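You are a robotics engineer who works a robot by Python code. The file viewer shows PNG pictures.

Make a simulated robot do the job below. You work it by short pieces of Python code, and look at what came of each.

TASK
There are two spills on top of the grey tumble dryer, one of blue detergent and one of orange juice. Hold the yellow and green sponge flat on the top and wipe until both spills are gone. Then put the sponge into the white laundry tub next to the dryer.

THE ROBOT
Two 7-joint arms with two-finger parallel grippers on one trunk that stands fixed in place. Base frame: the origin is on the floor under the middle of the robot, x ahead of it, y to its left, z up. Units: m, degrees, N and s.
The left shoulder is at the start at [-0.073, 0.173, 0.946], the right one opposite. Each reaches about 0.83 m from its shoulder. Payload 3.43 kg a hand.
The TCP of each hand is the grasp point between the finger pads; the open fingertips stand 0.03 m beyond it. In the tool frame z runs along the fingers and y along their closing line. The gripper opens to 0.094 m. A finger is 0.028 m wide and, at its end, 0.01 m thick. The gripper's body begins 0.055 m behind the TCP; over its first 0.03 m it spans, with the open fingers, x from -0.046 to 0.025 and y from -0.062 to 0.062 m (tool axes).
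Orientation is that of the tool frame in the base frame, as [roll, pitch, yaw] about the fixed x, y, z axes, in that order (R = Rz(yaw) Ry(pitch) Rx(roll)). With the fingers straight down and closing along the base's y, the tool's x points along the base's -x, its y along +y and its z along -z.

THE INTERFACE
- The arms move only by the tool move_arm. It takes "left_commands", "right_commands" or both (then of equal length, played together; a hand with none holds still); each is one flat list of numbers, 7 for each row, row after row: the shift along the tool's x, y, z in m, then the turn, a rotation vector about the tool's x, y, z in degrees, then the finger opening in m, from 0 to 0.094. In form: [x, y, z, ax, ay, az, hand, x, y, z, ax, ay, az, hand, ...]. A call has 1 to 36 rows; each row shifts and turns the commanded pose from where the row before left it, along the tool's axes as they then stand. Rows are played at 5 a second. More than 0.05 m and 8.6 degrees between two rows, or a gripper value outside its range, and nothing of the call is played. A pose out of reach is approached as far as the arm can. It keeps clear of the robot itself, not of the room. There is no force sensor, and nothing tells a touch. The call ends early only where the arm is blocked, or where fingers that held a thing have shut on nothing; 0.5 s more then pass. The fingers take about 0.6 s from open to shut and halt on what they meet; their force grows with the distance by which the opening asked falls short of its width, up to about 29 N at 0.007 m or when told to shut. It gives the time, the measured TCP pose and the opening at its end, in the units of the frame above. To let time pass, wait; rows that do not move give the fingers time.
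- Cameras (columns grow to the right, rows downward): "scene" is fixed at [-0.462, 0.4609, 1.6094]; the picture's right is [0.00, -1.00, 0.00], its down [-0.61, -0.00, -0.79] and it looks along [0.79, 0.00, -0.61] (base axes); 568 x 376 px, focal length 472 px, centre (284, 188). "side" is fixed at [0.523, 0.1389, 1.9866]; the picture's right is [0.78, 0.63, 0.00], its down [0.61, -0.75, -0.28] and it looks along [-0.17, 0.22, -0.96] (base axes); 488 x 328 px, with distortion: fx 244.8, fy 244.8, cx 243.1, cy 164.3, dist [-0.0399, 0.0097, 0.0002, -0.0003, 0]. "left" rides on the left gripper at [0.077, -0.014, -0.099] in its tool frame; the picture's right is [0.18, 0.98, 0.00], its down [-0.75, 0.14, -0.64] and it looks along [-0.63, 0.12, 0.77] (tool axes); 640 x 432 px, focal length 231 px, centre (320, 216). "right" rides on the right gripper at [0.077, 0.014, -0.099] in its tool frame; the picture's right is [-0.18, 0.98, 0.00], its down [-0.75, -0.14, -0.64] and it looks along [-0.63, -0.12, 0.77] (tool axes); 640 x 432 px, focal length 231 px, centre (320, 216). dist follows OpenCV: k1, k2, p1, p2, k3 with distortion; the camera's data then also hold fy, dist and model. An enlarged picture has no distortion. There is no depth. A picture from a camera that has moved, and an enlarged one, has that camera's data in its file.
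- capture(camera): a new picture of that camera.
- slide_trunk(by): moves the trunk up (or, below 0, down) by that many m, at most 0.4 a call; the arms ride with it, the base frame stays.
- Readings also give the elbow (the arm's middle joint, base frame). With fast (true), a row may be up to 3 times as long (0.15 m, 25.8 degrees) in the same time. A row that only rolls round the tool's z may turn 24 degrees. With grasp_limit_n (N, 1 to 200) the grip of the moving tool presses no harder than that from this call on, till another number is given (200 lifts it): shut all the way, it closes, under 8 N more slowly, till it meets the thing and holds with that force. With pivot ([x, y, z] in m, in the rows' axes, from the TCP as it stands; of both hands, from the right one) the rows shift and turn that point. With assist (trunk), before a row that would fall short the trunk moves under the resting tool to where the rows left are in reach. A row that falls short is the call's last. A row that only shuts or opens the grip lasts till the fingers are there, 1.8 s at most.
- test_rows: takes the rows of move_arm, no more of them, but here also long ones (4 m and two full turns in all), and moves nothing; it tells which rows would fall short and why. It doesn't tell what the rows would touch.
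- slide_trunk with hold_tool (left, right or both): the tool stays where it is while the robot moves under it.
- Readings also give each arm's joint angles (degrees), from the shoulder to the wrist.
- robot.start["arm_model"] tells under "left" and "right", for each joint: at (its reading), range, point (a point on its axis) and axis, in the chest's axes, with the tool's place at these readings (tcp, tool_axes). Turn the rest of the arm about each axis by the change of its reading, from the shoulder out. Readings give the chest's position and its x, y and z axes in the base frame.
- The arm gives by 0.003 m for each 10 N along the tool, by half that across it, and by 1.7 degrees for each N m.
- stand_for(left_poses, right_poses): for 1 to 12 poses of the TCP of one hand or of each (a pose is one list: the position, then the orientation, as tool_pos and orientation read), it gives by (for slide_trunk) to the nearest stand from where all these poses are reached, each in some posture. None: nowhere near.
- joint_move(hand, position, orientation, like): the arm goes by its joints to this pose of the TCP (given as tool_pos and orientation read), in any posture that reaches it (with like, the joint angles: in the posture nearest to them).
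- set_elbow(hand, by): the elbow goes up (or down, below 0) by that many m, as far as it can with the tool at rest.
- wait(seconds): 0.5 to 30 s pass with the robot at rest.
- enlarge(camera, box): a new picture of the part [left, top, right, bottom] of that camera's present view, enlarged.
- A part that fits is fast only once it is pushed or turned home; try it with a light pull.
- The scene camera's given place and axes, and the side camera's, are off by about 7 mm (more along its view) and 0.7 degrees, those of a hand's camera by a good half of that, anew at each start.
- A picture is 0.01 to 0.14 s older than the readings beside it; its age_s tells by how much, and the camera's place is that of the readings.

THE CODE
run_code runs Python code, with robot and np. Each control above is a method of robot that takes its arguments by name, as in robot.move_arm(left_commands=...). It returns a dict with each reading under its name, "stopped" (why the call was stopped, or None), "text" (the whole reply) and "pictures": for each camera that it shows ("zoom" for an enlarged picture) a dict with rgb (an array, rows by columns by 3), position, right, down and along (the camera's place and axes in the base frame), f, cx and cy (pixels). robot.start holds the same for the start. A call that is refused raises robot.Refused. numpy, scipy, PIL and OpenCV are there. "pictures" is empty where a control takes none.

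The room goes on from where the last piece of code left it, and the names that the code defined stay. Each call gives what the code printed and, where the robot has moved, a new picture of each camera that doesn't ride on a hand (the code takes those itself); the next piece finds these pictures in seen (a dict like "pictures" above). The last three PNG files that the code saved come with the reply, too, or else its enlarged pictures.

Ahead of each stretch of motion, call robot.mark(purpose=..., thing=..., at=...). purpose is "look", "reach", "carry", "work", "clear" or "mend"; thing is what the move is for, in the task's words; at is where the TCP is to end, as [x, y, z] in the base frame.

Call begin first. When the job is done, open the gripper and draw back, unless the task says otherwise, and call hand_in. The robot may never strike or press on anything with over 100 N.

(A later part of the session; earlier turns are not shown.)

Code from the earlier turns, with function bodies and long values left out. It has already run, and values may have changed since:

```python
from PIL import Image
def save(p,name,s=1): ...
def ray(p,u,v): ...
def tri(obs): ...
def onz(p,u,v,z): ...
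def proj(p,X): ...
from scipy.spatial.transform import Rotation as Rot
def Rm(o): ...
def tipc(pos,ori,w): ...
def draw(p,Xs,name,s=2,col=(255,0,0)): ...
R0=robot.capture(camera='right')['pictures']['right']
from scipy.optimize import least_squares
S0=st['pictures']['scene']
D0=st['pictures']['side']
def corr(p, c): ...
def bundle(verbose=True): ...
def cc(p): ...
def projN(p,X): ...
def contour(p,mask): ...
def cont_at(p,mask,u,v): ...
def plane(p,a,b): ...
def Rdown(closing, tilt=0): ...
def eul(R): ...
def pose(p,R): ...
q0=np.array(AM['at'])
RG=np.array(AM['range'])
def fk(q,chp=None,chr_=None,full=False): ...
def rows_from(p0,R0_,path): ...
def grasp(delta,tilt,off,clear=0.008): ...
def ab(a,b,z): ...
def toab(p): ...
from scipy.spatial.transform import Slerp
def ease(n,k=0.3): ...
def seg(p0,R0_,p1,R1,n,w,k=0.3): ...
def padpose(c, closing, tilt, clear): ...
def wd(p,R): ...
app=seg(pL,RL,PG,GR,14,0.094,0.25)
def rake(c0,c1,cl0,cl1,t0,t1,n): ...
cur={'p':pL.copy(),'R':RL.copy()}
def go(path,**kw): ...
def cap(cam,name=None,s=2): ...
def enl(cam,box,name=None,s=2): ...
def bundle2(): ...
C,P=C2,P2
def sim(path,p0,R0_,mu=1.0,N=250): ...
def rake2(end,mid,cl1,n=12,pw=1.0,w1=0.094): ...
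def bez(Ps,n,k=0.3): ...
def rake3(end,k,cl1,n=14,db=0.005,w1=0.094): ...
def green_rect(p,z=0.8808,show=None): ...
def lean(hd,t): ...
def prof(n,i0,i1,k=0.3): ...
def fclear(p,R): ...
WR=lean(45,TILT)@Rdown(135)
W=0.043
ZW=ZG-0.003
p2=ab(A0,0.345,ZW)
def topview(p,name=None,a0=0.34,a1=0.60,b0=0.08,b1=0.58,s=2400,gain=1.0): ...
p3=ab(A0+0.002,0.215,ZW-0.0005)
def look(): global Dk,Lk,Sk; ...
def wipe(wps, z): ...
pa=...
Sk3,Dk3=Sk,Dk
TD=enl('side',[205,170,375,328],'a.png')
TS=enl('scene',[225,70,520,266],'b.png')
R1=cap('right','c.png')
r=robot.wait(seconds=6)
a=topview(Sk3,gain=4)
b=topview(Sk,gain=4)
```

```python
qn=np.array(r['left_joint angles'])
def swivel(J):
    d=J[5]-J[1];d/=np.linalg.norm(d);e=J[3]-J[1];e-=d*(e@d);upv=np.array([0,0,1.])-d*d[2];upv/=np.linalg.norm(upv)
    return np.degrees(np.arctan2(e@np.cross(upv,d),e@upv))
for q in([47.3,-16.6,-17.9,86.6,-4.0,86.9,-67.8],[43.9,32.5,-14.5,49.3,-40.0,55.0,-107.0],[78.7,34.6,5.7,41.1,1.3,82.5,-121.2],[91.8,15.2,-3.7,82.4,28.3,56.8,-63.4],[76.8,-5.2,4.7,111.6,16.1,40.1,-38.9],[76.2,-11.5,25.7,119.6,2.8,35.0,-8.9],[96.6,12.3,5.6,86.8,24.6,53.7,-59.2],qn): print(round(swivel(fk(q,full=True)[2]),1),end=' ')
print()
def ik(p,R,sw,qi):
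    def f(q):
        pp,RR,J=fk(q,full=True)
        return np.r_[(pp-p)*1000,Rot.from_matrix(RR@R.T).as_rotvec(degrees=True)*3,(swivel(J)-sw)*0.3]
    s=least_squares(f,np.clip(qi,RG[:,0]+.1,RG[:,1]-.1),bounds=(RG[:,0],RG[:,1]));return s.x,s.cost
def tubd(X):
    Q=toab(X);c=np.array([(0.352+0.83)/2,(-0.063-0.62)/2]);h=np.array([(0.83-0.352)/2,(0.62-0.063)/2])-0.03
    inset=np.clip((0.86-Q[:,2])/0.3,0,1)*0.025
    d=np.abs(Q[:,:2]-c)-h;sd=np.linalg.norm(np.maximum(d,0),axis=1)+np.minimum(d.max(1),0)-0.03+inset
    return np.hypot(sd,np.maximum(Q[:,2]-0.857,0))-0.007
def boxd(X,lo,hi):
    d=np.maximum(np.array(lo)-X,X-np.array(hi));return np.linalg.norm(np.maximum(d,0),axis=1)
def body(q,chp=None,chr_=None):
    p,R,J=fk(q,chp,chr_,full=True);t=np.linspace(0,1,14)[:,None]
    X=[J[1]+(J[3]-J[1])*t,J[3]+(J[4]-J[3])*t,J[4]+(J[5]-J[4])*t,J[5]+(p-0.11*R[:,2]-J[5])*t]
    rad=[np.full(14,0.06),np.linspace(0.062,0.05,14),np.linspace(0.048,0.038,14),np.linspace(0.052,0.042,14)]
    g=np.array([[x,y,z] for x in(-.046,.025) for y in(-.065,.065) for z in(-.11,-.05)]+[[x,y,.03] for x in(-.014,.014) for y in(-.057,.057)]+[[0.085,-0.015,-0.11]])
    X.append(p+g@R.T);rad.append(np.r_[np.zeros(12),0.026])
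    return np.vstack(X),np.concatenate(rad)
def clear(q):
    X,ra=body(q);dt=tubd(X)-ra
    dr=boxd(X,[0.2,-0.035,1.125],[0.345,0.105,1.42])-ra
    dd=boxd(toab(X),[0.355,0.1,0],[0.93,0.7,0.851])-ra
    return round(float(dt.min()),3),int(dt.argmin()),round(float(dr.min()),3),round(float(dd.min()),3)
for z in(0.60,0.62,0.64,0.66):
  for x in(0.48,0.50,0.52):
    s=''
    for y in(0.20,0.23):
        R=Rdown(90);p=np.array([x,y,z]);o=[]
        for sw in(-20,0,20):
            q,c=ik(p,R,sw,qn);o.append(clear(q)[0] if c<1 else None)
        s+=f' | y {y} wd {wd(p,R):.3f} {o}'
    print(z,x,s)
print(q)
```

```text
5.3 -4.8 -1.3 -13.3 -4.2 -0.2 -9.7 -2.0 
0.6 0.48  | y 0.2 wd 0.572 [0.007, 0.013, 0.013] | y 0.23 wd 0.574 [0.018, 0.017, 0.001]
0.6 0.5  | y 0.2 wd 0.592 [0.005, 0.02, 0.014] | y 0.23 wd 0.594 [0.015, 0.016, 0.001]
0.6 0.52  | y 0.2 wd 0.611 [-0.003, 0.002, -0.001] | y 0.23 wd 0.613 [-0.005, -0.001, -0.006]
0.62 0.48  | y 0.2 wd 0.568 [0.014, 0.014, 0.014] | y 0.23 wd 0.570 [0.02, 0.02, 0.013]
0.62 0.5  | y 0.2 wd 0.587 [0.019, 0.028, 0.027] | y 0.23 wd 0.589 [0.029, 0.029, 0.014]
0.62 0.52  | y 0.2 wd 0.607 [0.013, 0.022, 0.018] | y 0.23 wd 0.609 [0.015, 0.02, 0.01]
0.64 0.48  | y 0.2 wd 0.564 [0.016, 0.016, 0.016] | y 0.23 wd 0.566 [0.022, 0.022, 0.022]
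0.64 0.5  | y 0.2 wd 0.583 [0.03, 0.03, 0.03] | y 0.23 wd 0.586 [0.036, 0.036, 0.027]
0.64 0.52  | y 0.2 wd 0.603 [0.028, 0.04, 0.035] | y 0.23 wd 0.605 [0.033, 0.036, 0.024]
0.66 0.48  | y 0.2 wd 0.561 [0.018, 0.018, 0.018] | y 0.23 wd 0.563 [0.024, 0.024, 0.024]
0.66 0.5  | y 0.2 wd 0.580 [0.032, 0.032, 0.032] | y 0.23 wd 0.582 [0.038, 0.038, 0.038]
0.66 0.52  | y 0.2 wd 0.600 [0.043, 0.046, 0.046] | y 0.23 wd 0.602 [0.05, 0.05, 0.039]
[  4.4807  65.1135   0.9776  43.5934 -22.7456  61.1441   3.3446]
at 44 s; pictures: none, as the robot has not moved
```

```python
TP=np.array([0.512,0.217,0.612]);TRR=lean(5,3)@Rdown(95)
MID=np.array([0.522,0.228,0.73])
p0=cur['p']
B,e=bez([p0,p0+[0,0,0.09],np.array([0.42,0.38,0.97]),np.array([0.535,0.235,1.03]),np.array([0.53,0.232,0.93]),MID],18,0.22)
s_=np.clip(e/0.7,0,1);s_=s_*s_*(3-2*s_)
slp=Slerp([0,1],Rot.from_matrix([WR,TRR]))
carry=[(B[i],slp(s_[i]).as_matrix(),W) for i in range(len(B))]
low=seg(MID,TRR,TP,TRR,7,W)
qs={sw:qn for sw in(-15,0,15)}
for p,R,w in carry+low:
    o=[]
    for sw in qs:
        qs[sw],c=ik(p,R,sw,qs[sw]);o.append(clear(qs[sw]))
    Rs=R@WR.T@Rot.from_euler('z',45,degrees=True).as_matrix()
    sp=p+np.array([[x+0.005,y,-0.04] for x in np.linspace(-.048,.048,5) for y in(-.033,0,.033)])@Rs.T
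    print(p,round(wd(p,R),3),'sponge',round(float(tubd(sp).min()),3),o)
rr=np.array(rows_from(cur['p'],cur['R'],carry+low)).reshape(-1,7);print(np.linalg.norm(rr[:,:3],axis=1).max(),np.linalg.norm(rr[:,3:6],axis=1).max())
print(robot.test_rows(left_commands=rr.ravel().tolist())['text'])
```

```text
[0.2181 0.444  0.8919] 0.377 sponge 0.183 [(0.159, 66, 0.119, 0.008), (0.159, 66, 0.18, 0.008), (0.159, 66, 0.23, 0.008)]
[0.2228 0.4424 0.9073] 0.385 sponge 0.178 [(0.155, 66, 0.12, 0.024), (0.155, 66, 0.179, 0.024), (0.155, 66, 0.23, 0.024)]
[0.2397 0.4358 0.9271] 0.403 sponge 0.163 [(0.143, 66, 0.118, 0.044), (0.143, 66, 0.173, 0.044), (0.143, 66, 0.223, 0.044)]
[0.2701 0.4224 0.9449] 0.428 sponge 0.135 [(0.12, 66, 0.11, 0.062), (0.12, 66, 0.161, 0.062), (0.12, 66, 0.208, 0.062)]
[0.3065 0.4041 0.958 ] 0.456 sponge 0.102 [(0.096, 66, 0.097, 0.075), (0.096, 66, 0.145, 0.075), (0.096, 66, 0.19, 0.075)]
[0.3429 0.3836 0.9669] 0.485 sponge 0.074 [(0.079, 66, 0.083, 0.086), (0.079, 66, 0.128, 0.086), (0.079, 66, 0.171, 0.086)]
[0.3789 0.3612 0.9726] 0.514 sponge 0.063 [(0.076, 66, 0.059, 0.106), (0.076, 66, 0.075, 0.106), (0.076, 66, 0.152, 0.106)]
[0.4141 0.337  0.9747] 0.543 sponge 0.065 [(0.085, 66, 0.028, 0.135), (0.085, 66, 0.034, 0.135), (0.086, 66, 0.131, 0.136)]
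[0.448  0.3112 0.9719] 0.57 sponge 0.066 [(0.084, 67, 0.0, 0.166), (0.084, 67, 0.004, 0.166), (0.08, 67, 0.108, 0.168)]
[0.4794 0.2846 0.9609] 0.592 sponge 0.068 [(0.072, 67, -0.027, 0.196), (0.072, 67, -0.025, 0.196), (0.069, 67, 0.085, 0.201)]
[0.5043 0.2602 0.9367] 0.606 sponge 0.064 [(0.066, 67, -0.053, 0.22), (0.066, 67, -0.052, 0.22), (0.069, 67, 0.068, 0.185)]
[0.5183 0.2437 0.9001] 0.607 sponge 0.068 [(0.065, 67, -0.056, 0.233), (0.065, 67, -0.056, 0.233), (0.073, 67, 0.063, 0.174)]
[0.5236 0.2351 0.8586] 0.602 sponge 0.074 [(0.062, 68, -0.056, 0.228), (0.062, 68, -0.057, 0.228), (0.08, 67, 0.065, 0.168)]
[0.5246 0.2309 0.8161] 0.595 sponge 0.074 [(0.022, 68, -0.032, 0.222), (0.022, 68, -0.034, 0.222), (0.071, 63, 0.07, 0.161)]
[0.5238 0.2292 0.7784] 0.591 sponge 0.072 [(-0.011, 68, -0.009, 0.219), (-0.011, 68, -0.011, 0.219), (0.068, 63, 0.076, 0.152)]
[0.5229 0.2284 0.7515] 0.589 sponge 0.069 [(-0.023, 68, 0.009, 0.22), (-0.023, 68, 0.007, 0.219), (0.065, 68, 0.082, 0.145)]
[0.5222 0.2281 0.7353] 0.588 sponge 0.068 [(-0.028, 68, 0.02, 0.22), (-0.028, 68, 0.019, 0.22), (0.064, 68, 0.086, 0.141)]
[0.522 0.228 0.73 ] 0.588 sponge 0.067 [(-0.03, 68, 0.024, 0.22), (-0.03, 68, 0.023, 0.22), (0.063, 68, 0.088, 0.139)]
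[0.5215 0.2275 0.7242] 0.587 sponge 0.067 [(-0.032, 68, 0.029, 0.221), (-0.032, 68, 0.028, 0.221), (0.063, 68, 0.089, 0.138)]
[0.5201 0.2259 0.707 ] 0.587 sponge 0.065 [(-0.028, 68, 0.043, 0.221), (-0.028, 68, 0.042, 0.221), (0.059, 68, 0.094, 0.132)]
[0.518  0.2236 0.683 ] 0.586 sponge 0.064 [(-0.019, 68, 0.055, 0.222), (-0.019, 68, 0.055, 0.222), (0.054, 68, 0.101, 0.125)]
[0.516  0.2214 0.6589] 0.587 sponge 0.062 [(-0.033, 44, 0.056, 0.222), (-0.033, 44, 0.056, 0.222), (0.047, 33, 0.11, 0.116)]
[0.5139 0.2191 0.6349] 0.589 sponge 0.06 [(-0.049, 42, 0.058, 0.222), (-0.049, 42, 0.058, 0.222), (0.033, 32, 0.12, 0.108)]
[0.5125 0.2175 0.6177] 0.59 sponge 0.058 [(-0.059, 42, 0.059, 0.221), (-0.059, 42, 0.059, 0.222), (0.022, 32, 0.128, 0.101)]
[0.512 0.217 0.612] 0.591 sponge 0.058 [(-0.058, 43, 0.06, 0.221), (-0.058, 43, 0.06, 0.221), (0.019, 31, 0.131, 0.099)]
0.042753100674698466 6.260976693872707
every row is in reach
at 44 s; pictures: scene, side
```

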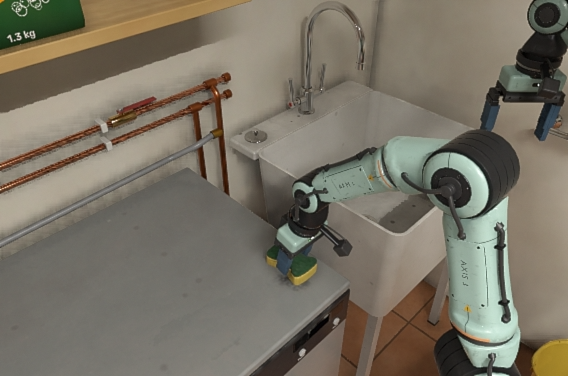

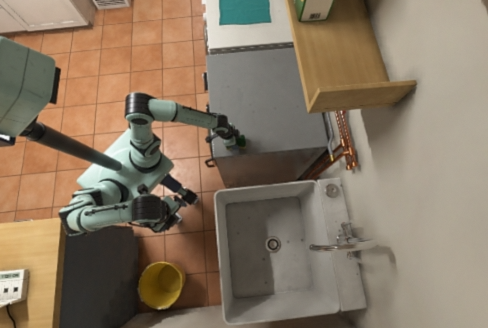

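```python
def follow(q,path,gain=0.0,sub=6):
    q=np.array(q,float);out=[];p0,R0_=fk(q);mid=RG.mean(1);half=(RG[:,1]-RG[:,0])/2
    for p1,R1_,w in path:
        sl=Slerp([0,1],Rot.from_matrix([R0_,R1_]))
        for s in np.arange(1,sub+1)/sub:
            pt=p0+(p1-p0)*s;Rt=sl(s).as_matrix()
            for it in range(2):
                p,R=fk(q);J=np.zeros((6,7))
                for i in range(7):
                    d=q.copy();d[i]+=0.1;pp,RR=fk(d);J[:,i]=np.r_[pp-p,Rot.from_matrix(RR@R.T).as_rotvec()]/0.1
                Ji=np.linalg.pinv(J)
                q=np.clip(q+Ji@np.r_[pt-p,Rot.from_matrix(Rt@R.T).as_rotvec()]+(np.eye(7)-Ji@J)@(gain*(q0-q)),RG[:,0],RG[:,1])
        p0,R0_=p1,R1_;out.append(q.copy())
    return out
np.set_printoptions(precision=3,suppress=True,linewidth=160)
print(follow(q0,app)[-1],'actual [43.9, 32.5, -14.5, 49.3, -40.0, 55.0, -107.0]')
print(follow([76.8,-5.2,4.7,111.6,16.1,40.1,-38.9],seg(p2,WR,p3,WR,13,W,0.15))[-1],'actual [76.2, -11.5, 25.7, 119.6, 2.8, 35.0, -8.9]')
for q in follow(qn,carry+low):
    J=fk(q,full=True)[2];print(q.round(0),J[3],round(swivel(J)),clear(q))
```

```text
[  44.307   32.043  -13.105   49.718  -41.383   55.282 -106.337] actual [43.9, 32.5, -14.5, 49.3, -40.0, 55.0, -107.0]
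[ 73.694 -11.3    23.852 119.643   1.876  35.023  -7.733] actual [76.2, -11.5, 25.7, 119.6, 2.8, 35.0, -8.9]
[ 88. -14.  45. 119.   3.  36.   0.] [0.004 0.233 1.255] -2 (0.159, 66, 0.171, 0.008)
[ 87. -15.  45. 117.   4.  39.  -0.] [0.003 0.226 1.257] -3 (0.155, 66, 0.167, 0.024)
[ 87. -16.  47. 113.   3.  44.   2.] [0.004 0.222 1.257] -3 (0.143, 66, 0.162, 0.044)
[ 89. -14.  54. 107.  -2.  49.   6.] [0.009 0.231 1.254] 0 (0.12, 66, 0.159, 0.062)
[ 92.  -8.  68.  99. -11.  55.  14.] [0.014 0.259 1.246] 8 (0.096, 66, 0.169, 0.075)
[ 81.  10.  78.  91. -36.  68.  31.] [0.018 0.339 1.21 ] 33 (0.079, 66, 0.196, 0.086)
[ 62.  20.  73.  82. -46.  78.  33.] [0.054 0.363 1.177] 46 (0.076, 66, 0.182, 0.106)
[ 48.  28.  69.  72. -52.  86.  30.] [0.096 0.362 1.148] 55 (0.086, 66, 0.167, 0.136)
[ 35.  35.  65.  61. -57.  92.  26.] [0.139 0.345 1.122] 62 (0.08, 67, 0.152, 0.168)
[ 25.  42.  62.  50. -61.  96.  21.] [0.176 0.316 1.097] 66 (0.069, 67, 0.142, 0.16)
[ 17.  48.  59.  41. -65.  97.  17.] [0.202 0.287 1.073] 69 (0.069, 67, 0.124, 0.146)
[ 15.  52.  58.  40. -66.  94.  18.] [0.214 0.277 1.053] 69 (0.073, 67, 0.122, 0.133)
[ 17.  55.  57.  44. -67.  90.  20.] [0.218 0.282 1.037] 69 (0.08, 67, 0.132, 0.119)
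[ 19.  58.  57.  48. -68.  85.  23.] [0.22  0.289 1.02 ] 68 (0.071, 63, 0.145, 0.105)
[ 21.  60.  56.  51. -69.  81.  24.] [0.222 0.295 1.004] 67 (0.068, 63, 0.156, 0.091)
[ 22.  62.  55.  52. -70.  78.  25.] [0.223 0.297 0.991] 67 (0.065, 68, 0.163, 0.08)
[ 22.  63.  54.  52. -71.  77.  26.] [0.224 0.298 0.983] 67 (0.058, 32, 0.167, 0.074)
[ 22.  64.  54.  52. -71.  76.  26.] [0.224 0.298 0.981] 67 (0.054, 32, 0.169, 0.071)
[ 22.  64.  54.  53. -71.  75.  26.] [0.224 0.298 0.978] 67 (0.05, 32, 0.17, 0.069)
[ 23.  66.  53.  53. -72.  74.  26.] [0.225 0.299 0.97 ] 67 (0.036, 32, 0.175, 0.062)
[ 23.  68.  52.  53. -73.  72.  27.] [0.226 0.298 0.957] 67 (0.018, 32, 0.18, 0.053)
[ 23.  70.  52.  53. -74.  70.  27.] [0.227 0.296 0.944] 67 (-0.0, 32, 0.186, 0.042)
[ 23.  72.  51.  52. -75.  68.  28.] [0.228 0.293 0.93 ] 67 (-0.018, 32, 0.192, 0.032)
[ 23.  74.  50.  51. -76.  66.  27.] [0.228 0.29  0.92 ] 67 (-0.031, 31, 0.196, 0.026)
[ 23.  75.  50.  50. -76.  66.  27.] [0.228 0.289 0.917] 67 (-0.035, 31, 0.197, 0.023)
at 44 s; pictures: none, as the robot has not moved
```

```python
LF=np.array([0.245,0.432,0.955])
B,e=bez([cur['p'],cur['p']+[0,0,0.04],LF],5,0.35)
lift=[(B[i],slp(0.08*e[i]**2).as_matrix(),W) for i in range(5)]
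ql=follow(qn,lift)[-1];print('after lift',ql)
OV=np.array([0.515,0.232,0.935]);OVR=lean(5,8)@Rdown(97)
for sw in(0,5,10):
    qo,c=ik(OV,OVR,sw,[5,35,0,50,-20,80,0]);print('sw',sw,qo,c,wd(OV,OVR))
    for s in np.linspace(0,1,9):
        q=ql+(qo-ql)*s;p,R,J=fk(q,full=True)
        Rs=R@WR.T@Rot.from_euler('z',45,degrees=True).as_matrix()
        sp=p+np.array([[x+0.005,y,-0.04] for x in np.linspace(-.048,.048,5) for y in(-.033,0,.033)])@Rs.T
        print('  ',p,R[:,2],J[3],round(swivel(J)),clear(q),round(float(tubd(sp).min()),3))
    dn_=seg(OV,OVR,TP,TRR,12,W)
    for q in follow(qo,dn_)[1::2]:
        p,R,J=fk(q,full=True);print('   down',p,J[3],round(swivel(J)),clear(q))
```

```text
after lift [ 85.621 -17.422  45.41  108.811   3.892  49.712  -0.413]
sw 0 [-18.287  40.179 -30.32   48.082   0.101  75.838   1.408] 5.064196741524823e-25 0.5952705113448027
   [0.245 0.432 0.955] [ 0.166  0.155 -0.974] [0.001 0.213 1.259] -4 (0.146, 66, 0.158, 0.072) 0.162
   [0.274 0.442 0.972] [ 0.259  0.064 -0.964] [-0.008  0.254  1.253] 4 (0.145, 66, 0.19, 0.082) 0.154
   [0.303 0.448 0.974] [ 0.305 -0.027 -0.952] [-0.001  0.29   1.24 ] 11 (0.136, 66, 0.209, 0.08) 0.138
   [0.336 0.447 0.965] [ 0.307 -0.104 -0.946] [0.022 0.317 1.221] 14 (0.115, 66, 0.206, 0.068) 0.11
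   [0.373 0.433 0.948] [ 0.277 -0.157 -0.948] [0.056 0.328 1.2  ] 16 (0.082, 66, 0.195, 0.052) 0.07
   [0.413 0.406 0.932] [ 0.225 -0.175 -0.958] [0.096 0.322 1.179] 14 (0.053, 66, 0.172, 0.067) 0.032
   [0.451 0.364 0.921] [ 0.171 -0.152 -0.973] [0.136 0.297 1.161] 11 (0.04, 65, 0.139, 0.116) 0.005
   [0.487 0.306 0.921] [ 0.135 -0.087 -0.987] [0.168 0.256 1.146] 6 (0.023, 67, 0.092, 0.18) 0.024
   [0.515 0.232 0.935] [ 0.139  0.012 -0.99 ] [0.188 0.2   1.135] 0 (0.091, 67, 0.034, 0.203) 0.086
   down [0.515 0.231 0.914] [0.19  0.2   1.133] 0 (0.083, 67, 0.033, 0.202)
   down [0.514 0.228 0.85 ] [0.199 0.198 1.119] -1 (0.073, 63, 0.031, 0.195)
   down [0.513 0.224 0.773] [0.217 0.195 1.088] -2 (0.055, 68, 0.035, 0.179)
   down [0.513 0.221 0.696] [0.235 0.193 1.043] -3 (0.048, 68, 0.058, 0.154)
   down [0.512 0.218 0.633] [0.246 0.191 0.995] -4 (0.042, 68, 0.094, 0.129)
   down [0.512 0.217 0.612] [0.248 0.191 0.976] -4 (0.031, 31, 0.11, 0.119)
sw 5 [-15.556  39.291 -23.618  48.081  -4.962  75.928   3.586] 3.336905396075383e-26 0.5952705113448027
   [0.245 0.432 0.955] [ 0.166  0.155 -0.974] [0.001 0.213 1.259] -4 (0.146, 66, 0.158, 0.072) 0.162
   [0.275 0.44  0.973] [ 0.255  0.069 -0.964] [-0.008  0.253  1.254] 4 (0.143, 66, 0.189, 0.083) 0.152
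   [0.305 0.445 0.976] [ 0.299 -0.016 -0.954] [-0.001  0.289  1.24 ] 11 (0.134, 66, 0.208, 0.082) 0.136
   [0.339 0.442 0.969] [ 0.303 -0.09  -0.949] [0.021 0.315 1.222] 15 (0.114, 66, 0.206, 0.072) 0.109
   [0.376 0.428 0.954] [ 0.276 -0.141 -0.951] [0.054 0.327 1.201] 17 (0.084, 66, 0.195, 0.06) 0.071
   [0.415 0.401 0.939] [ 0.228 -0.16  -0.961] [0.093 0.323 1.181] 17 (0.058, 66, 0.174, 0.075) 0.039
   [0.453 0.36  0.927] [ 0.176 -0.14  -0.974] [0.132 0.3   1.162] 14 (0.041, 65, 0.142, 0.121) 0.011
   [0.488 0.303 0.925] [ 0.14  -0.08  -0.987] [0.166 0.261 1.146] 10 (0.028, 67, 0.098, 0.183) 0.028
   [0.515 0.232 0.935] [ 0.139  0.012 -0.99 ] [0.188 0.209 1.134] 5 (0.091, 67, 0.042, 0.201) 0.086
   down [0.515 0.231 0.914] [0.189 0.209 1.132] 5 (0.083, 67, 0.042, 0.2)
   down [0.514 0.228 0.85 ] [0.198 0.208 1.119] 4 (0.073, 63, 0.041, 0.192)
   down [0.513 0.224 0.773] [0.216 0.205 1.088] 3 (0.055, 68, 0.045, 0.175)
   down [0.513 0.221 0.696] [0.234 0.203 1.043] 2 (0.048, 68, 0.066, 0.15)
   down [0.512 0.218 0.633] [0.245 0.2   0.995] 1 (0.042, 68, 0.099, 0.124)
   down [0.512 0.217 0.612] [0.248 0.2   0.976] 1 (0.029, 31, 0.115, 0.114)
sw 10 [-12.631  38.616 -16.742  48.081 -10.015  76.204   5.745] 3.1096553696086525e-24 0.5952705113448027
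   [0.245 0.432 0.955] [ 0.166  0.155 -0.974] [0.001 0.213 1.259] -4 (0.146, 66, 0.158, 0.072) 0.162
   [0.276 0.438 0.973] [ 0.251  0.074 -0.965] [-0.007  0.252  1.254] 4 (0.142, 66, 0.188, 0.084) 0.15
   [0.307 0.441 0.978] [ 0.293 -0.007 -0.956] [-0.     0.287  1.241] 11 (0.133, 66, 0.207, 0.085) 0.134
   [0.341 0.438 0.972] [ 0.298 -0.077 -0.951] [0.021 0.314 1.223] 16 (0.113, 66, 0.206, 0.077) 0.107
   [0.378 0.423 0.96 ] [ 0.273 -0.125 -0.954] [0.053 0.327 1.203] 18 (0.086, 66, 0.196, 0.067) 0.073
   [0.417 0.396 0.945] [ 0.229 -0.145 -0.963] [0.091 0.324 1.182] 19 (0.063, 66, 0.176, 0.083) 0.042
   [0.454 0.356 0.933] [ 0.18  -0.128 -0.975] [0.13  0.303 1.163] 17 (0.043, 65, 0.146, 0.127) 0.019
   [0.488 0.301 0.929] [ 0.144 -0.074 -0.987] [0.163 0.267 1.146] 14 (0.032, 67, 0.104, 0.186) 0.032
   [0.515 0.232 0.935] [ 0.139  0.012 -0.99 ] [0.187 0.217 1.133] 10 (0.091, 67, 0.05, 0.198) 0.086
   down [0.515 0.231 0.914] [0.188 0.217 1.131] 10 (0.083, 67, 0.051, 0.197)
   down [0.514 0.228 0.85 ] [0.198 0.218 1.118] 9 (0.073, 63, 0.051, 0.189)
   down [0.513 0.224 0.773] [0.215 0.216 1.087] 8 (0.055, 68, 0.055, 0.172)
   down [0.513 0.221 0.696] [0.233 0.213 1.042] 7 (0.048, 68, 0.074, 0.146)
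   down [0.512 0.218 0.633] [0.245 0.21  0.994] 6 (0.039, 32, 0.105, 0.119)
   down [0.512 0.217 0.612] [0.247 0.208 0.975] 6 (0.026, 31, 0.12, 0.109)
at 44 s; pictures: none, as the robot has not moved
```

```python
LF=np.array([0.255,0.425,0.968])
B,e=bez([cur['p'],cur['p']+[0,0,0.045],LF],5,0.35)
lift=[(B[i],slp(0.1*e[i]**2).as_matrix(),W) for i in range(5)]
robot.mark(purpose='carry',thing='yellow and green sponge, into the white laundry tub',at=list(map(float,TP)))
r=go(lift);look();save(Sk,'s.png',2)
ql=np.array(r['left_joint angles'])
OV=np.array([0.522,0.238,0.962]);OVR=lean(5,11)@Rdown(97)
qo,c=ik(OV,OVR,9,[-10,38,-15,50,-10,76,5]);print(qo,c,wd(OV,OVR))
for s in np.linspace(0,1,11):
    q=ql+(qo-ql)*s;p,R,J=fk(q,full=True)
    Rs=R@WR.T@Rot.from_euler('z',45,degrees=True).as_matrix()
    sp=p+np.array([[x+0.005,y,-0.04] for x in np.linspace(-.048,.048,5) for y in(-.033,0,.033)])@Rs.T
    print('  ',p,round(swivel(J)),clear(q),round(float(tubd(sp).min()),3))
```

```text
time: 45.7
left_tool_pos: [0.2558, 0.4254, 0.9676]
left_orientation: [179.6, 12.8, -138.9]
left_width: 0.044
left_joint angles: [87.1, -17.8, 48.0, 106.0, 3.8, 52.7, 0.6]
left_elbow: [0.0051, 0.2072, 1.2576]
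right_tool_pos: [0.2952, 0.0363, 1.1537]
right_orientation: [180.0, 0.0, -180.0]
right_width: 0.0942
right_joint angles: [-46.0, 27.7, 9.9, 49.4, -26.3, 112.0, 45.3]
right_elbow: [0.0976, -0.1418, 1.2199]
left joints allow a turn about the tool's z of: [190.0, -210.0]
trunk travel left (down, up): [-0.224, 0.111]
chest position: [-0.1037, 0.0015, 0.9509]
chest axes: [[0.9846, 0.0, -0.1748], [0.0, 1.0, -0.0001], [0.1748, 0.0001, 0.9846]]
stopped None err [ 0.001  0.    -0.   ] [-0.054  0.128  0.18 ]
[-13.455  38.12  -18.537  44.329  -8.836  77.43    4.443] 3.523690792384479e-26 0.6010841297634656
   [0.255 0.427 0.968] -5 (0.143, 66, 0.152, 0.085) 0.157
   [0.278 0.434 0.986] 3 (0.146, 66, 0.179, 0.098) 0.154
   [0.3   0.44  0.996] 9 (0.147, 66, 0.199, 0.104) 0.149
   [0.325 0.443 0.997] 14 (0.141, 66, 0.208, 0.102) 0.138
   [0.352 0.44  0.991] 17 (0.127, 66, 0.205, 0.095) 0.118
   [0.382 0.43  0.981] 19 (0.107, 66, 0.196, 0.087) 0.094
   [0.413 0.411 0.97 ] 19 (0.089, 66, 0.181, 0.091) 0.072
   [0.444 0.382 0.96 ] 18 (0.079, 65, 0.159, 0.116) 0.05
   [0.474 0.344 0.954] 16 (0.053, 67, 0.131, 0.155) 0.045
   [0.501 0.296 0.954] 13 (0.061, 67, 0.094, 0.198) 0.059
   [0.522 0.238 0.962] 9 (0.107, 67, 0.05, 0.2) 0.101
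at 46 s; pictures: scene, side, left.png, top.png, s.png
```

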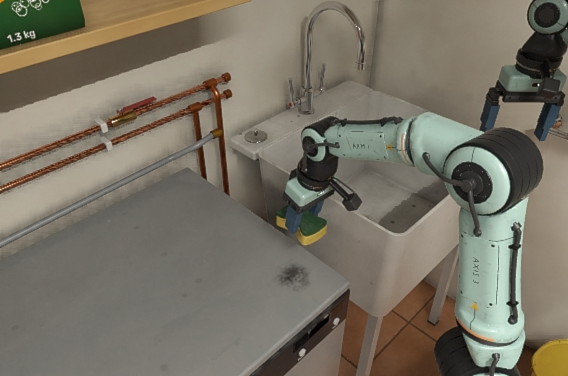

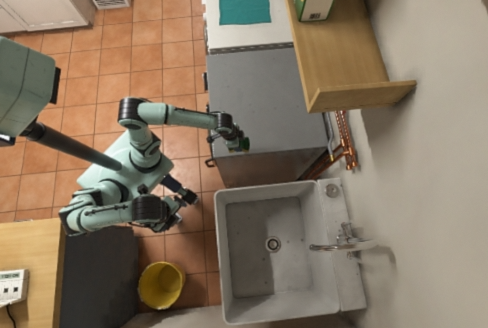

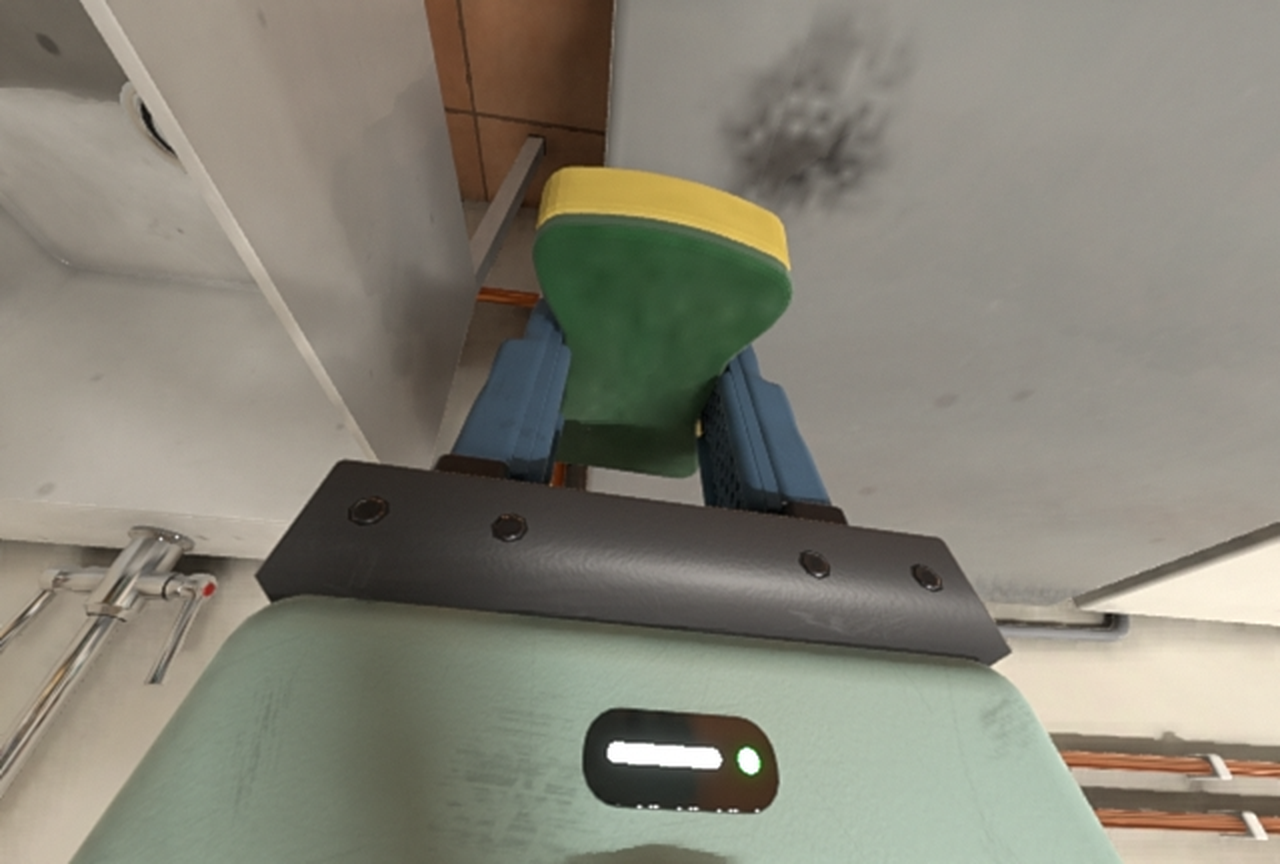

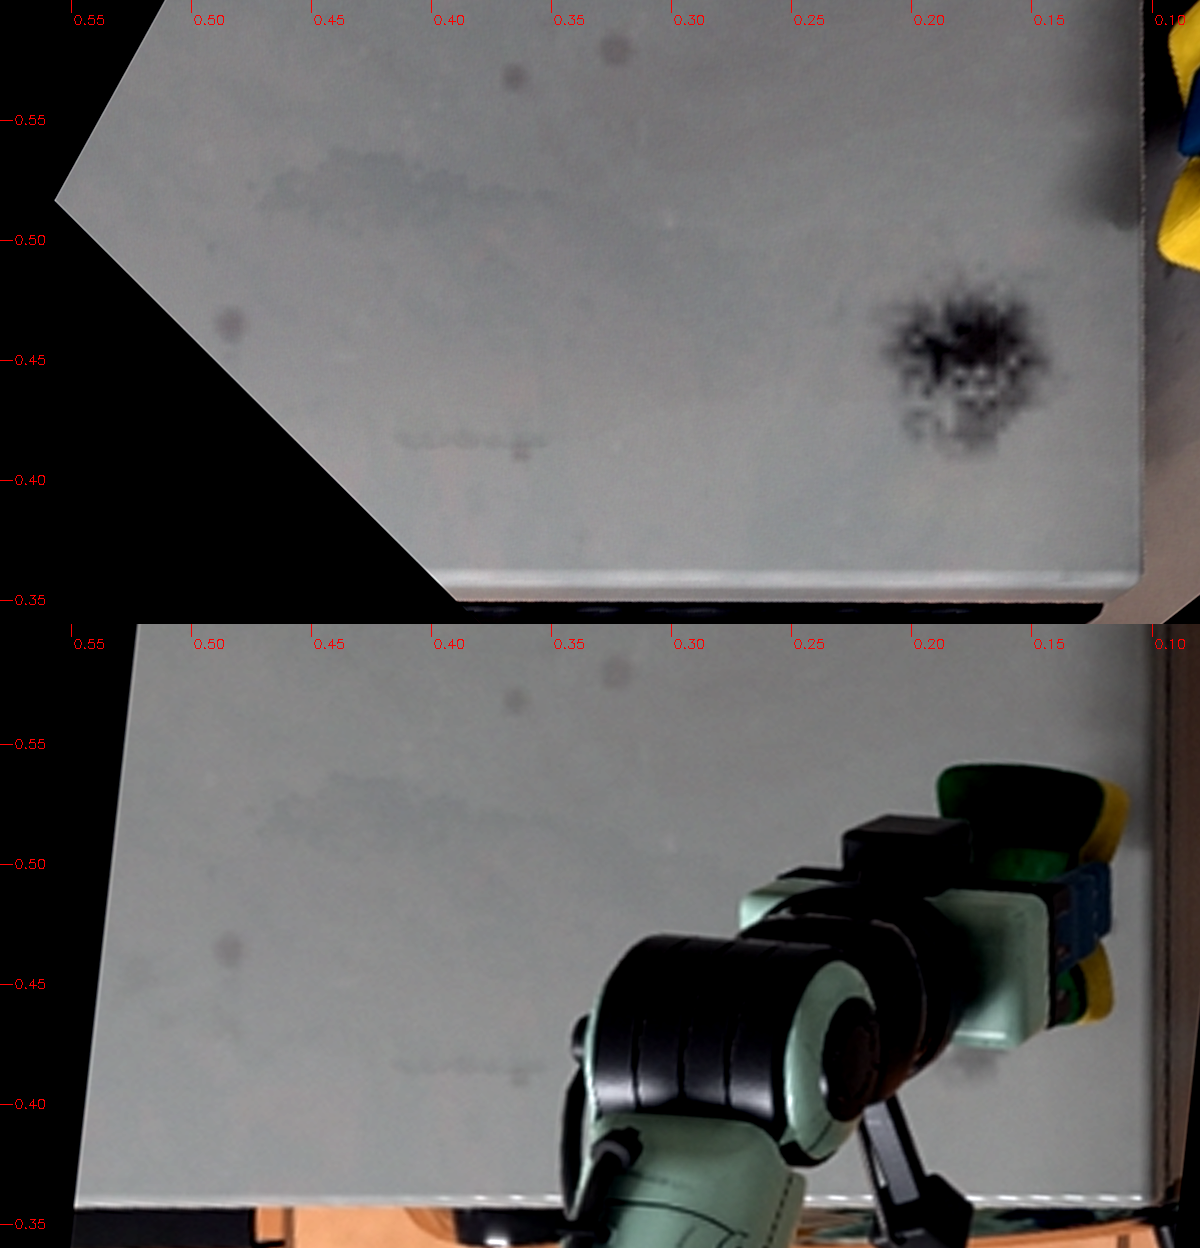

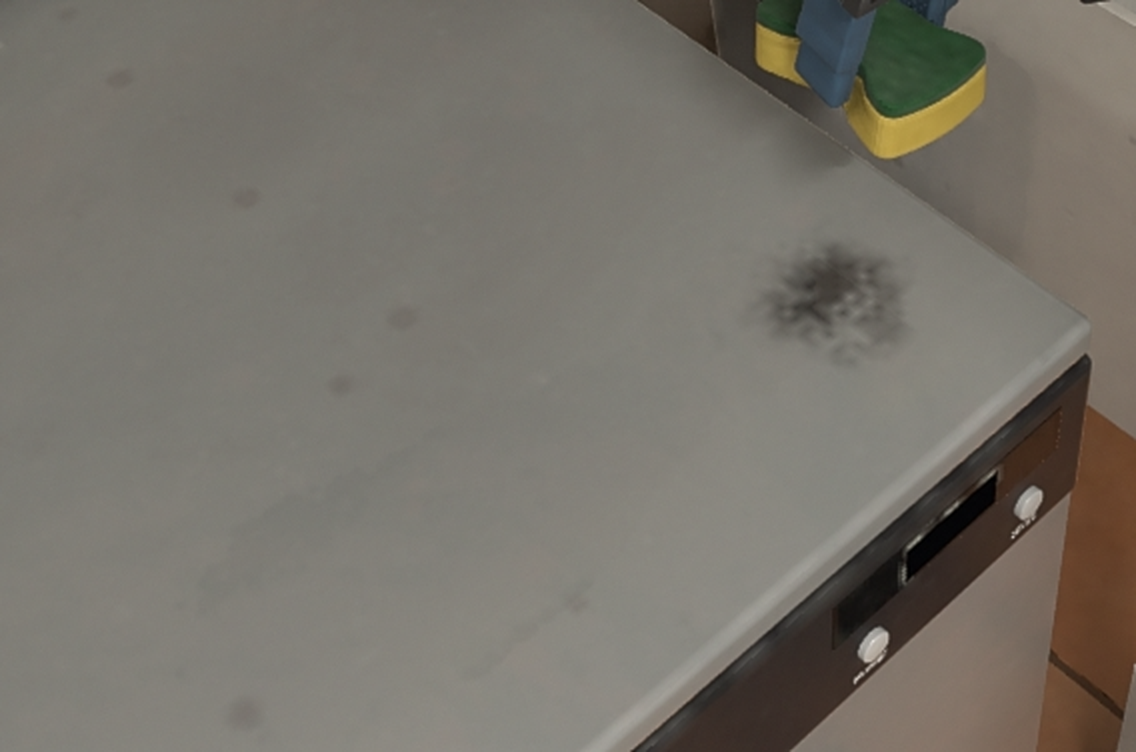

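```python
r=robot.joint_move(hand='left',position=OV.tolist(),orientation=eul(OVR),like=qo.tolist())
print(r['text'],r['stopped'])
cur['p'],cur['R']=OV.copy(),OVR
qa=np.array(r['left_joint angles']);print(swivel(fk(qa,full=True)[2]),clear(qa))
L9=cap('left','left.png')
for q in follow(qa,seg(OV,OVR,TP,TRR,12,W))[1::2]:
    p,R,J=fk(q,full=True);print('   down',p,J[3],round(swivel(J)),clear(q))
```

```text
time: 49.5
left_tool_pos: [0.5218, 0.2384, 0.9613]
left_orientation: [-179.5, 11.0, -172.9]
left_width: 0.044
left_joint angles: [-12.8, 37.8, -17.3, 44.6, -9.6, 77.3, 4.7]
left_elbow: [0.1856, 0.2186, 1.1343]
right_tool_pos: [0.2952, 0.0362, 1.1537]
right_orientation: [180.0, 0.0, -180.0]
right_width: 0.0942
right_joint angles: [-46.0, 27.7, 9.9, 49.3, -26.3, 112.1, 45.3]
right_elbow: [0.0955, -0.1401, 1.2193]
trunk travel left (down, up): [-0.224, 0.111]
chest position: [-0.1037, 0.0014, 0.9507]
chest axes: [[0.9846, 0.0, -0.1749], [0.0, 1.0, 0.0], [0.1749, 0.0, 0.9846]] None
9.920980977133894 (0.106, 67, 0.052, 0.2)
   down [0.521 0.237 0.939] [0.185 0.218 1.136] 10 (0.094, 67, 0.052, 0.2)
   down [0.519 0.232 0.87 ] [0.193 0.219 1.125] 9 (0.081, 67, 0.052, 0.193)
   down [0.517 0.227 0.787] [0.211 0.217 1.094] 7 (0.061, 68, 0.054, 0.176)
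   down [0.515 0.222 0.704] [0.231 0.213 1.048] 6 (0.049, 68, 0.071, 0.149)
   down [0.513 0.218 0.635] [0.244 0.209 0.996] 6 (0.04, 33, 0.104, 0.12)
   down [0.512 0.217 0.612] [0.247 0.207 0.975] 6 (0.026, 31, 0.119, 0.109)
at 50 s; pictures: scene, side, left.png
```

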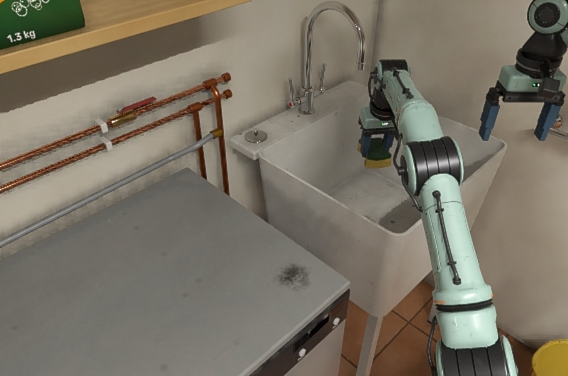

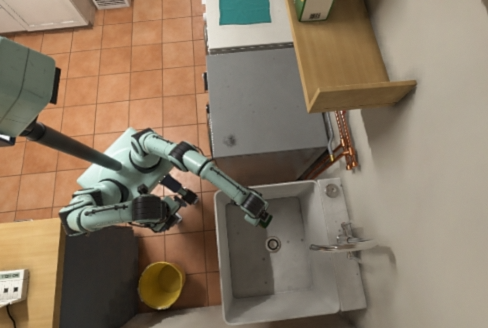

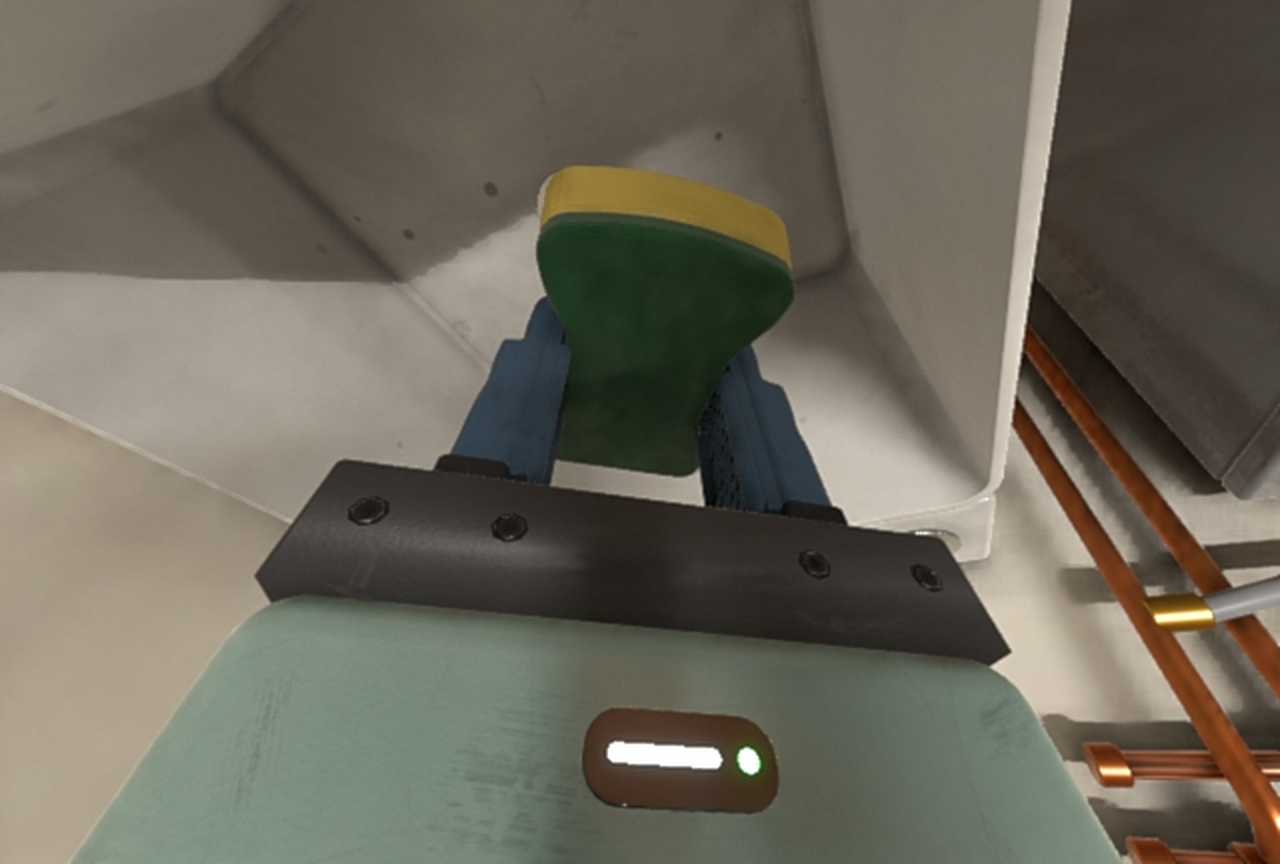

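```python
print('floor dot',tri([(cc(TS),727/2,521/2),(cc(TD),376/2,361/2),(cc(L9),490/2,189/2),(cc(R1),716/2,374/2)]))
print('floor dot',tri([(cc(TS),645/2,583/2),(cc(TD),272/2,255/2)]),tri([(cc(TD),316/2,193/2),(cc(R1),790/2,247/2)]))
M2=np.array([0.513,0.218,0.65])
r=go(seg(OV,OVR,M2,TRR,12,W))
qa=np.array(r['left_joint angles']);print(swivel(fk(qa,full=True)[2]),clear(qa))
L10=cap('left','left.png');R2=cap('right','right.png');enl('scene',[300,130,500,300],'s.png');
```

```text
floor dot (array([0.658, 0.097, 0.629]), [0.0407, 0.0229, 0.0254, 0.017])
floor dot (array([0.5  , 0.144, 0.716]), [0.0194, 0.0194]) (array([0.486, 0.228, 0.561]), [0.0006, 0.0006])
time: 52.4
left_tool_pos: [0.5129, 0.2191, 0.6507]
left_orientation: [-180.0, 2.9, -174.7]
left_width: 0.044
left_joint angles: [-2.7, 62.2, -14.9, 54.1, -7.7, 50.1, 4.5]
left_elbow: [0.245, 0.2098, 1.0065]
right_tool_pos: [0.2952, 0.0363, 1.1537]
right_orientation: [180.0, 0.0, -180.0]
right_width: 0.0942
right_joint angles: [-46.0, 27.7, 9.9, 49.3, -26.3, 112.1, 45.3]
right_elbow: [0.0955, -0.1401, 1.2193]
left joints allow a turn about the tool's z of: [190.0, -190.0]
trunk travel left (down, up): [-0.224, 0.111]
chest position: [-0.1037, 0.0014, 0.9507]
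chest axes: [[0.9846, 0.0, -0.1749], [0.0, 1.0, 0.0], [0.1749, 0.0, 0.9846]]
stopped None err [-0.     0.001  0.001] [-0.009  0.1    0.3  ]
6.084475811778405 (0.046, 68, 0.098, 0.125)
at 52 s; pictures: scene, side, left.png, right.png, s.png
```

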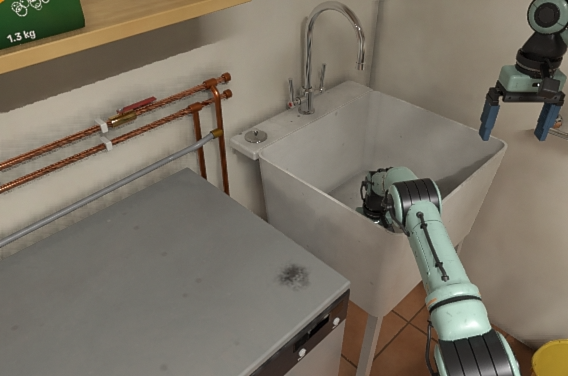

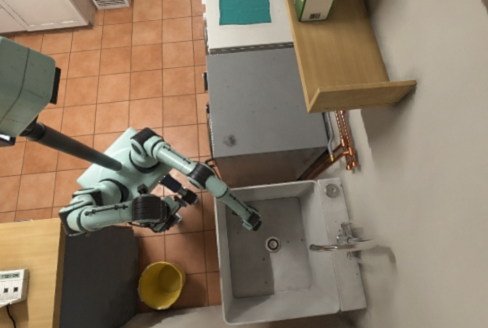

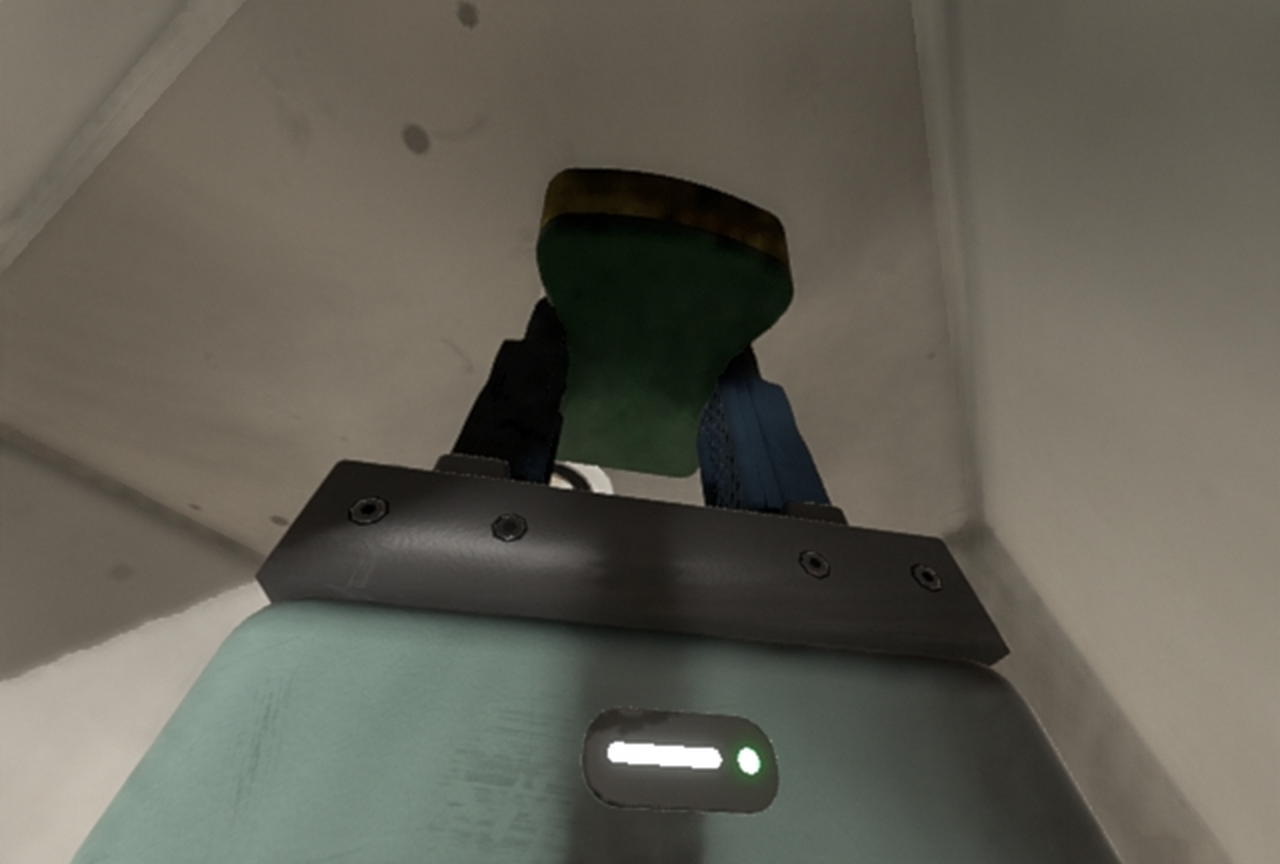

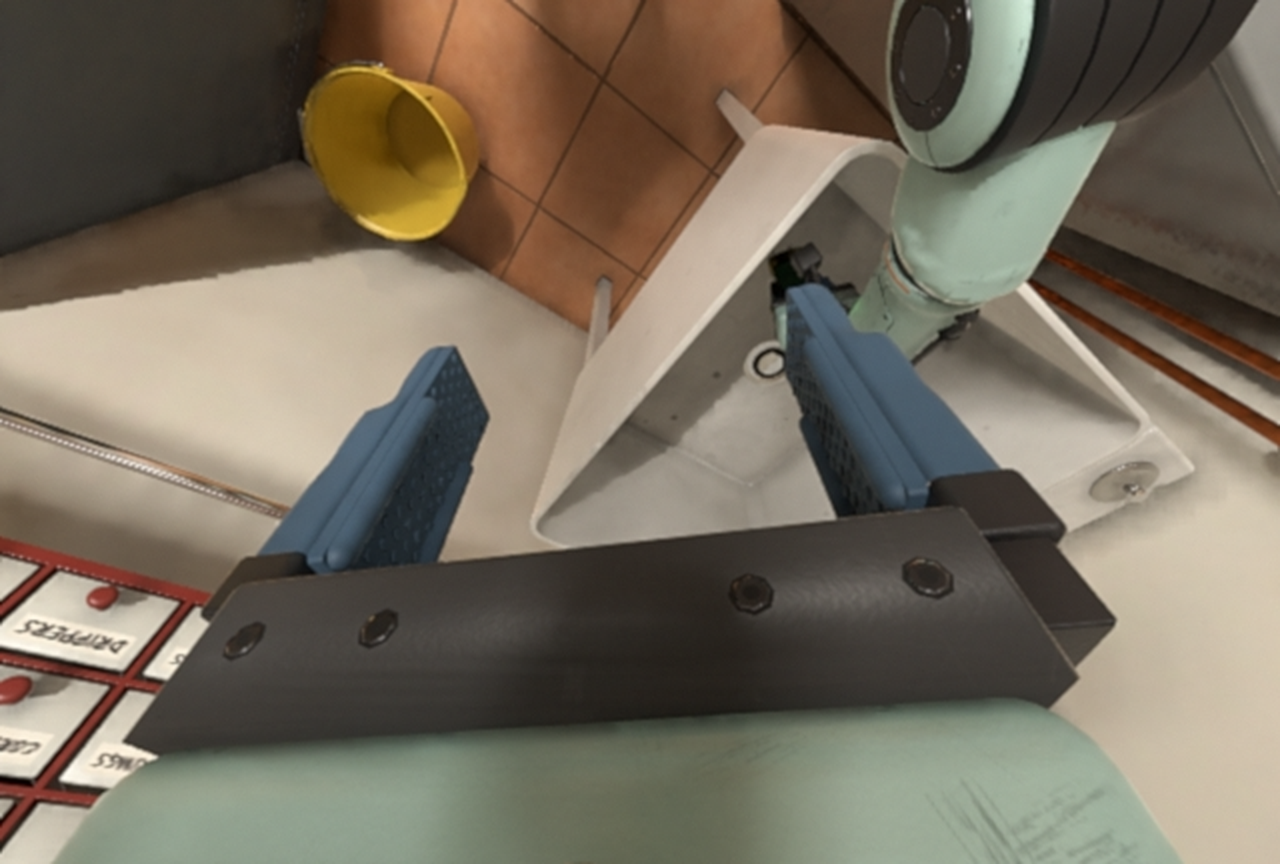

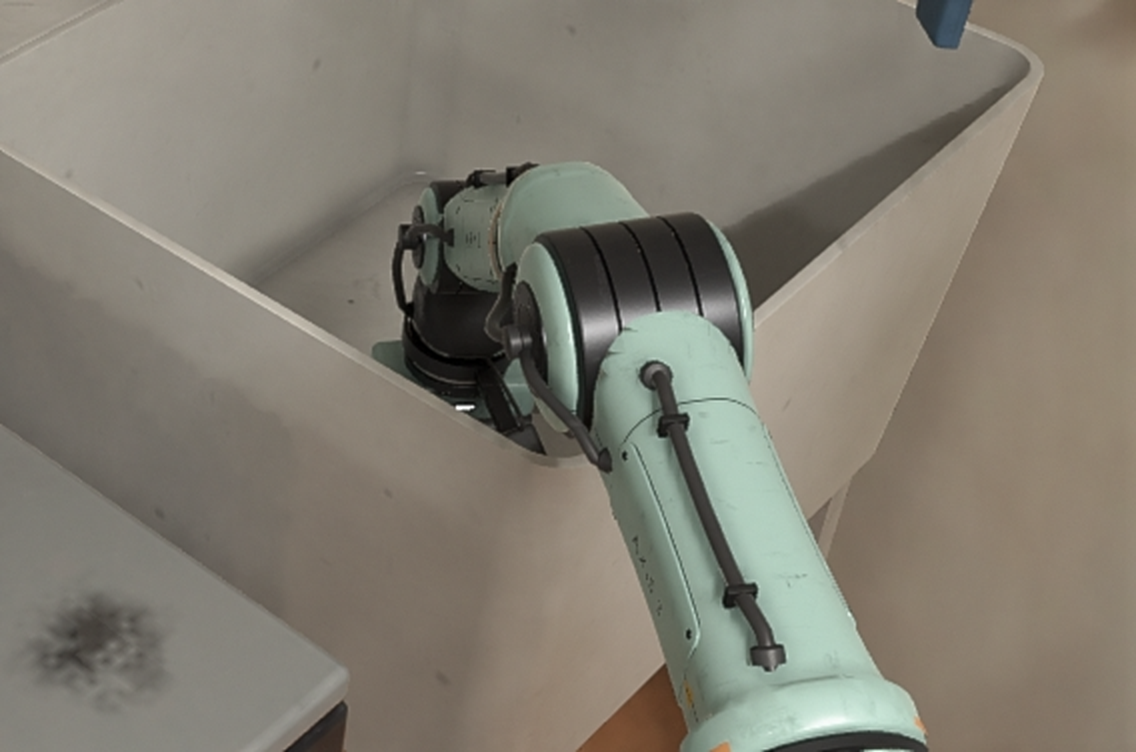

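```python
print(tri([(cc(L10),415/2,138/2),(cc(TD),272/2,255/2)]),tri([(cc(L10),468/2,13/2),(cc(TD),258/2,226/2)]))
print(tri([(cc(TS),645/2,583/2),(cc(TD),376/2,361/2),(cc(L9),490/2,189/2),(cc(R1),716/2,374/2)]))
print(tri([(cc(TS),727/2,521/2),(cc(TD),385/2,458/2),(cc(L9),408/2,234/2),(cc(L10),280/2,520/2)]))
p,R,J=fk(qa,full=True);ax=(J[5]-J[4]);ax/=np.linalg.norm(ax)
for u,v in((893,230),(1040,262),(900,180),(1085,180),(862,305)):
    o,d=ray(cc(R2),u/2,v/2);n_=np.cross(d,ax);n_/=np.linalg.norm(n_);t=np.linalg.lstsq(np.c_[ax,-d],o-J[4],rcond=None)[0][0]
    print('forearm radius',round(abs((o-J[4])@n_),3),'at',round(t,3))
for z in(0.62,0.612,0.605):
    for x,y in((0.512,0.217),(0.505,0.212)):
        q=follow(qa,[(np.array([x,y,z]),TRR,W)])[-1];print(z,x,y,clear(q))
```

```text
(array([0.493, 0.125, 0.551]), [0.0016, 0.0016]) (array([0.452, 0.142, 0.547]), [0.0011, 0.0011])
(array([0.689, 0.106, 0.549]), [0.0022, 0.0013, 0.001, 0.0025])
(array([0.771, 0.019, 0.548]), [0.0022, 0.0013, 0.0013, 0.0029])
forearm radius 0.035 at 0.015
forearm radius 0.037 at -0.017
forearm radius 0.045 at -0.024
forearm radius 0.023 at -0.06
forearm radius 0.026 at 0.104
0.62 0.512 0.217 (0.031, 32, 0.114, 0.113)
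0.62 0.505 0.212 (0.032, 68, 0.106, 0.119)
0.612 0.512 0.217 (0.026, 31, 0.12, 0.109)
0.612 0.505 0.212 (0.029, 32, 0.111, 0.115)
0.605 0.512 0.217 (0.021, 31, 0.125, 0.106)
0.605 0.505 0.212 (0.025, 31, 0.116, 0.112)
at 52 s; pictures: none, as the robot has not moved
```

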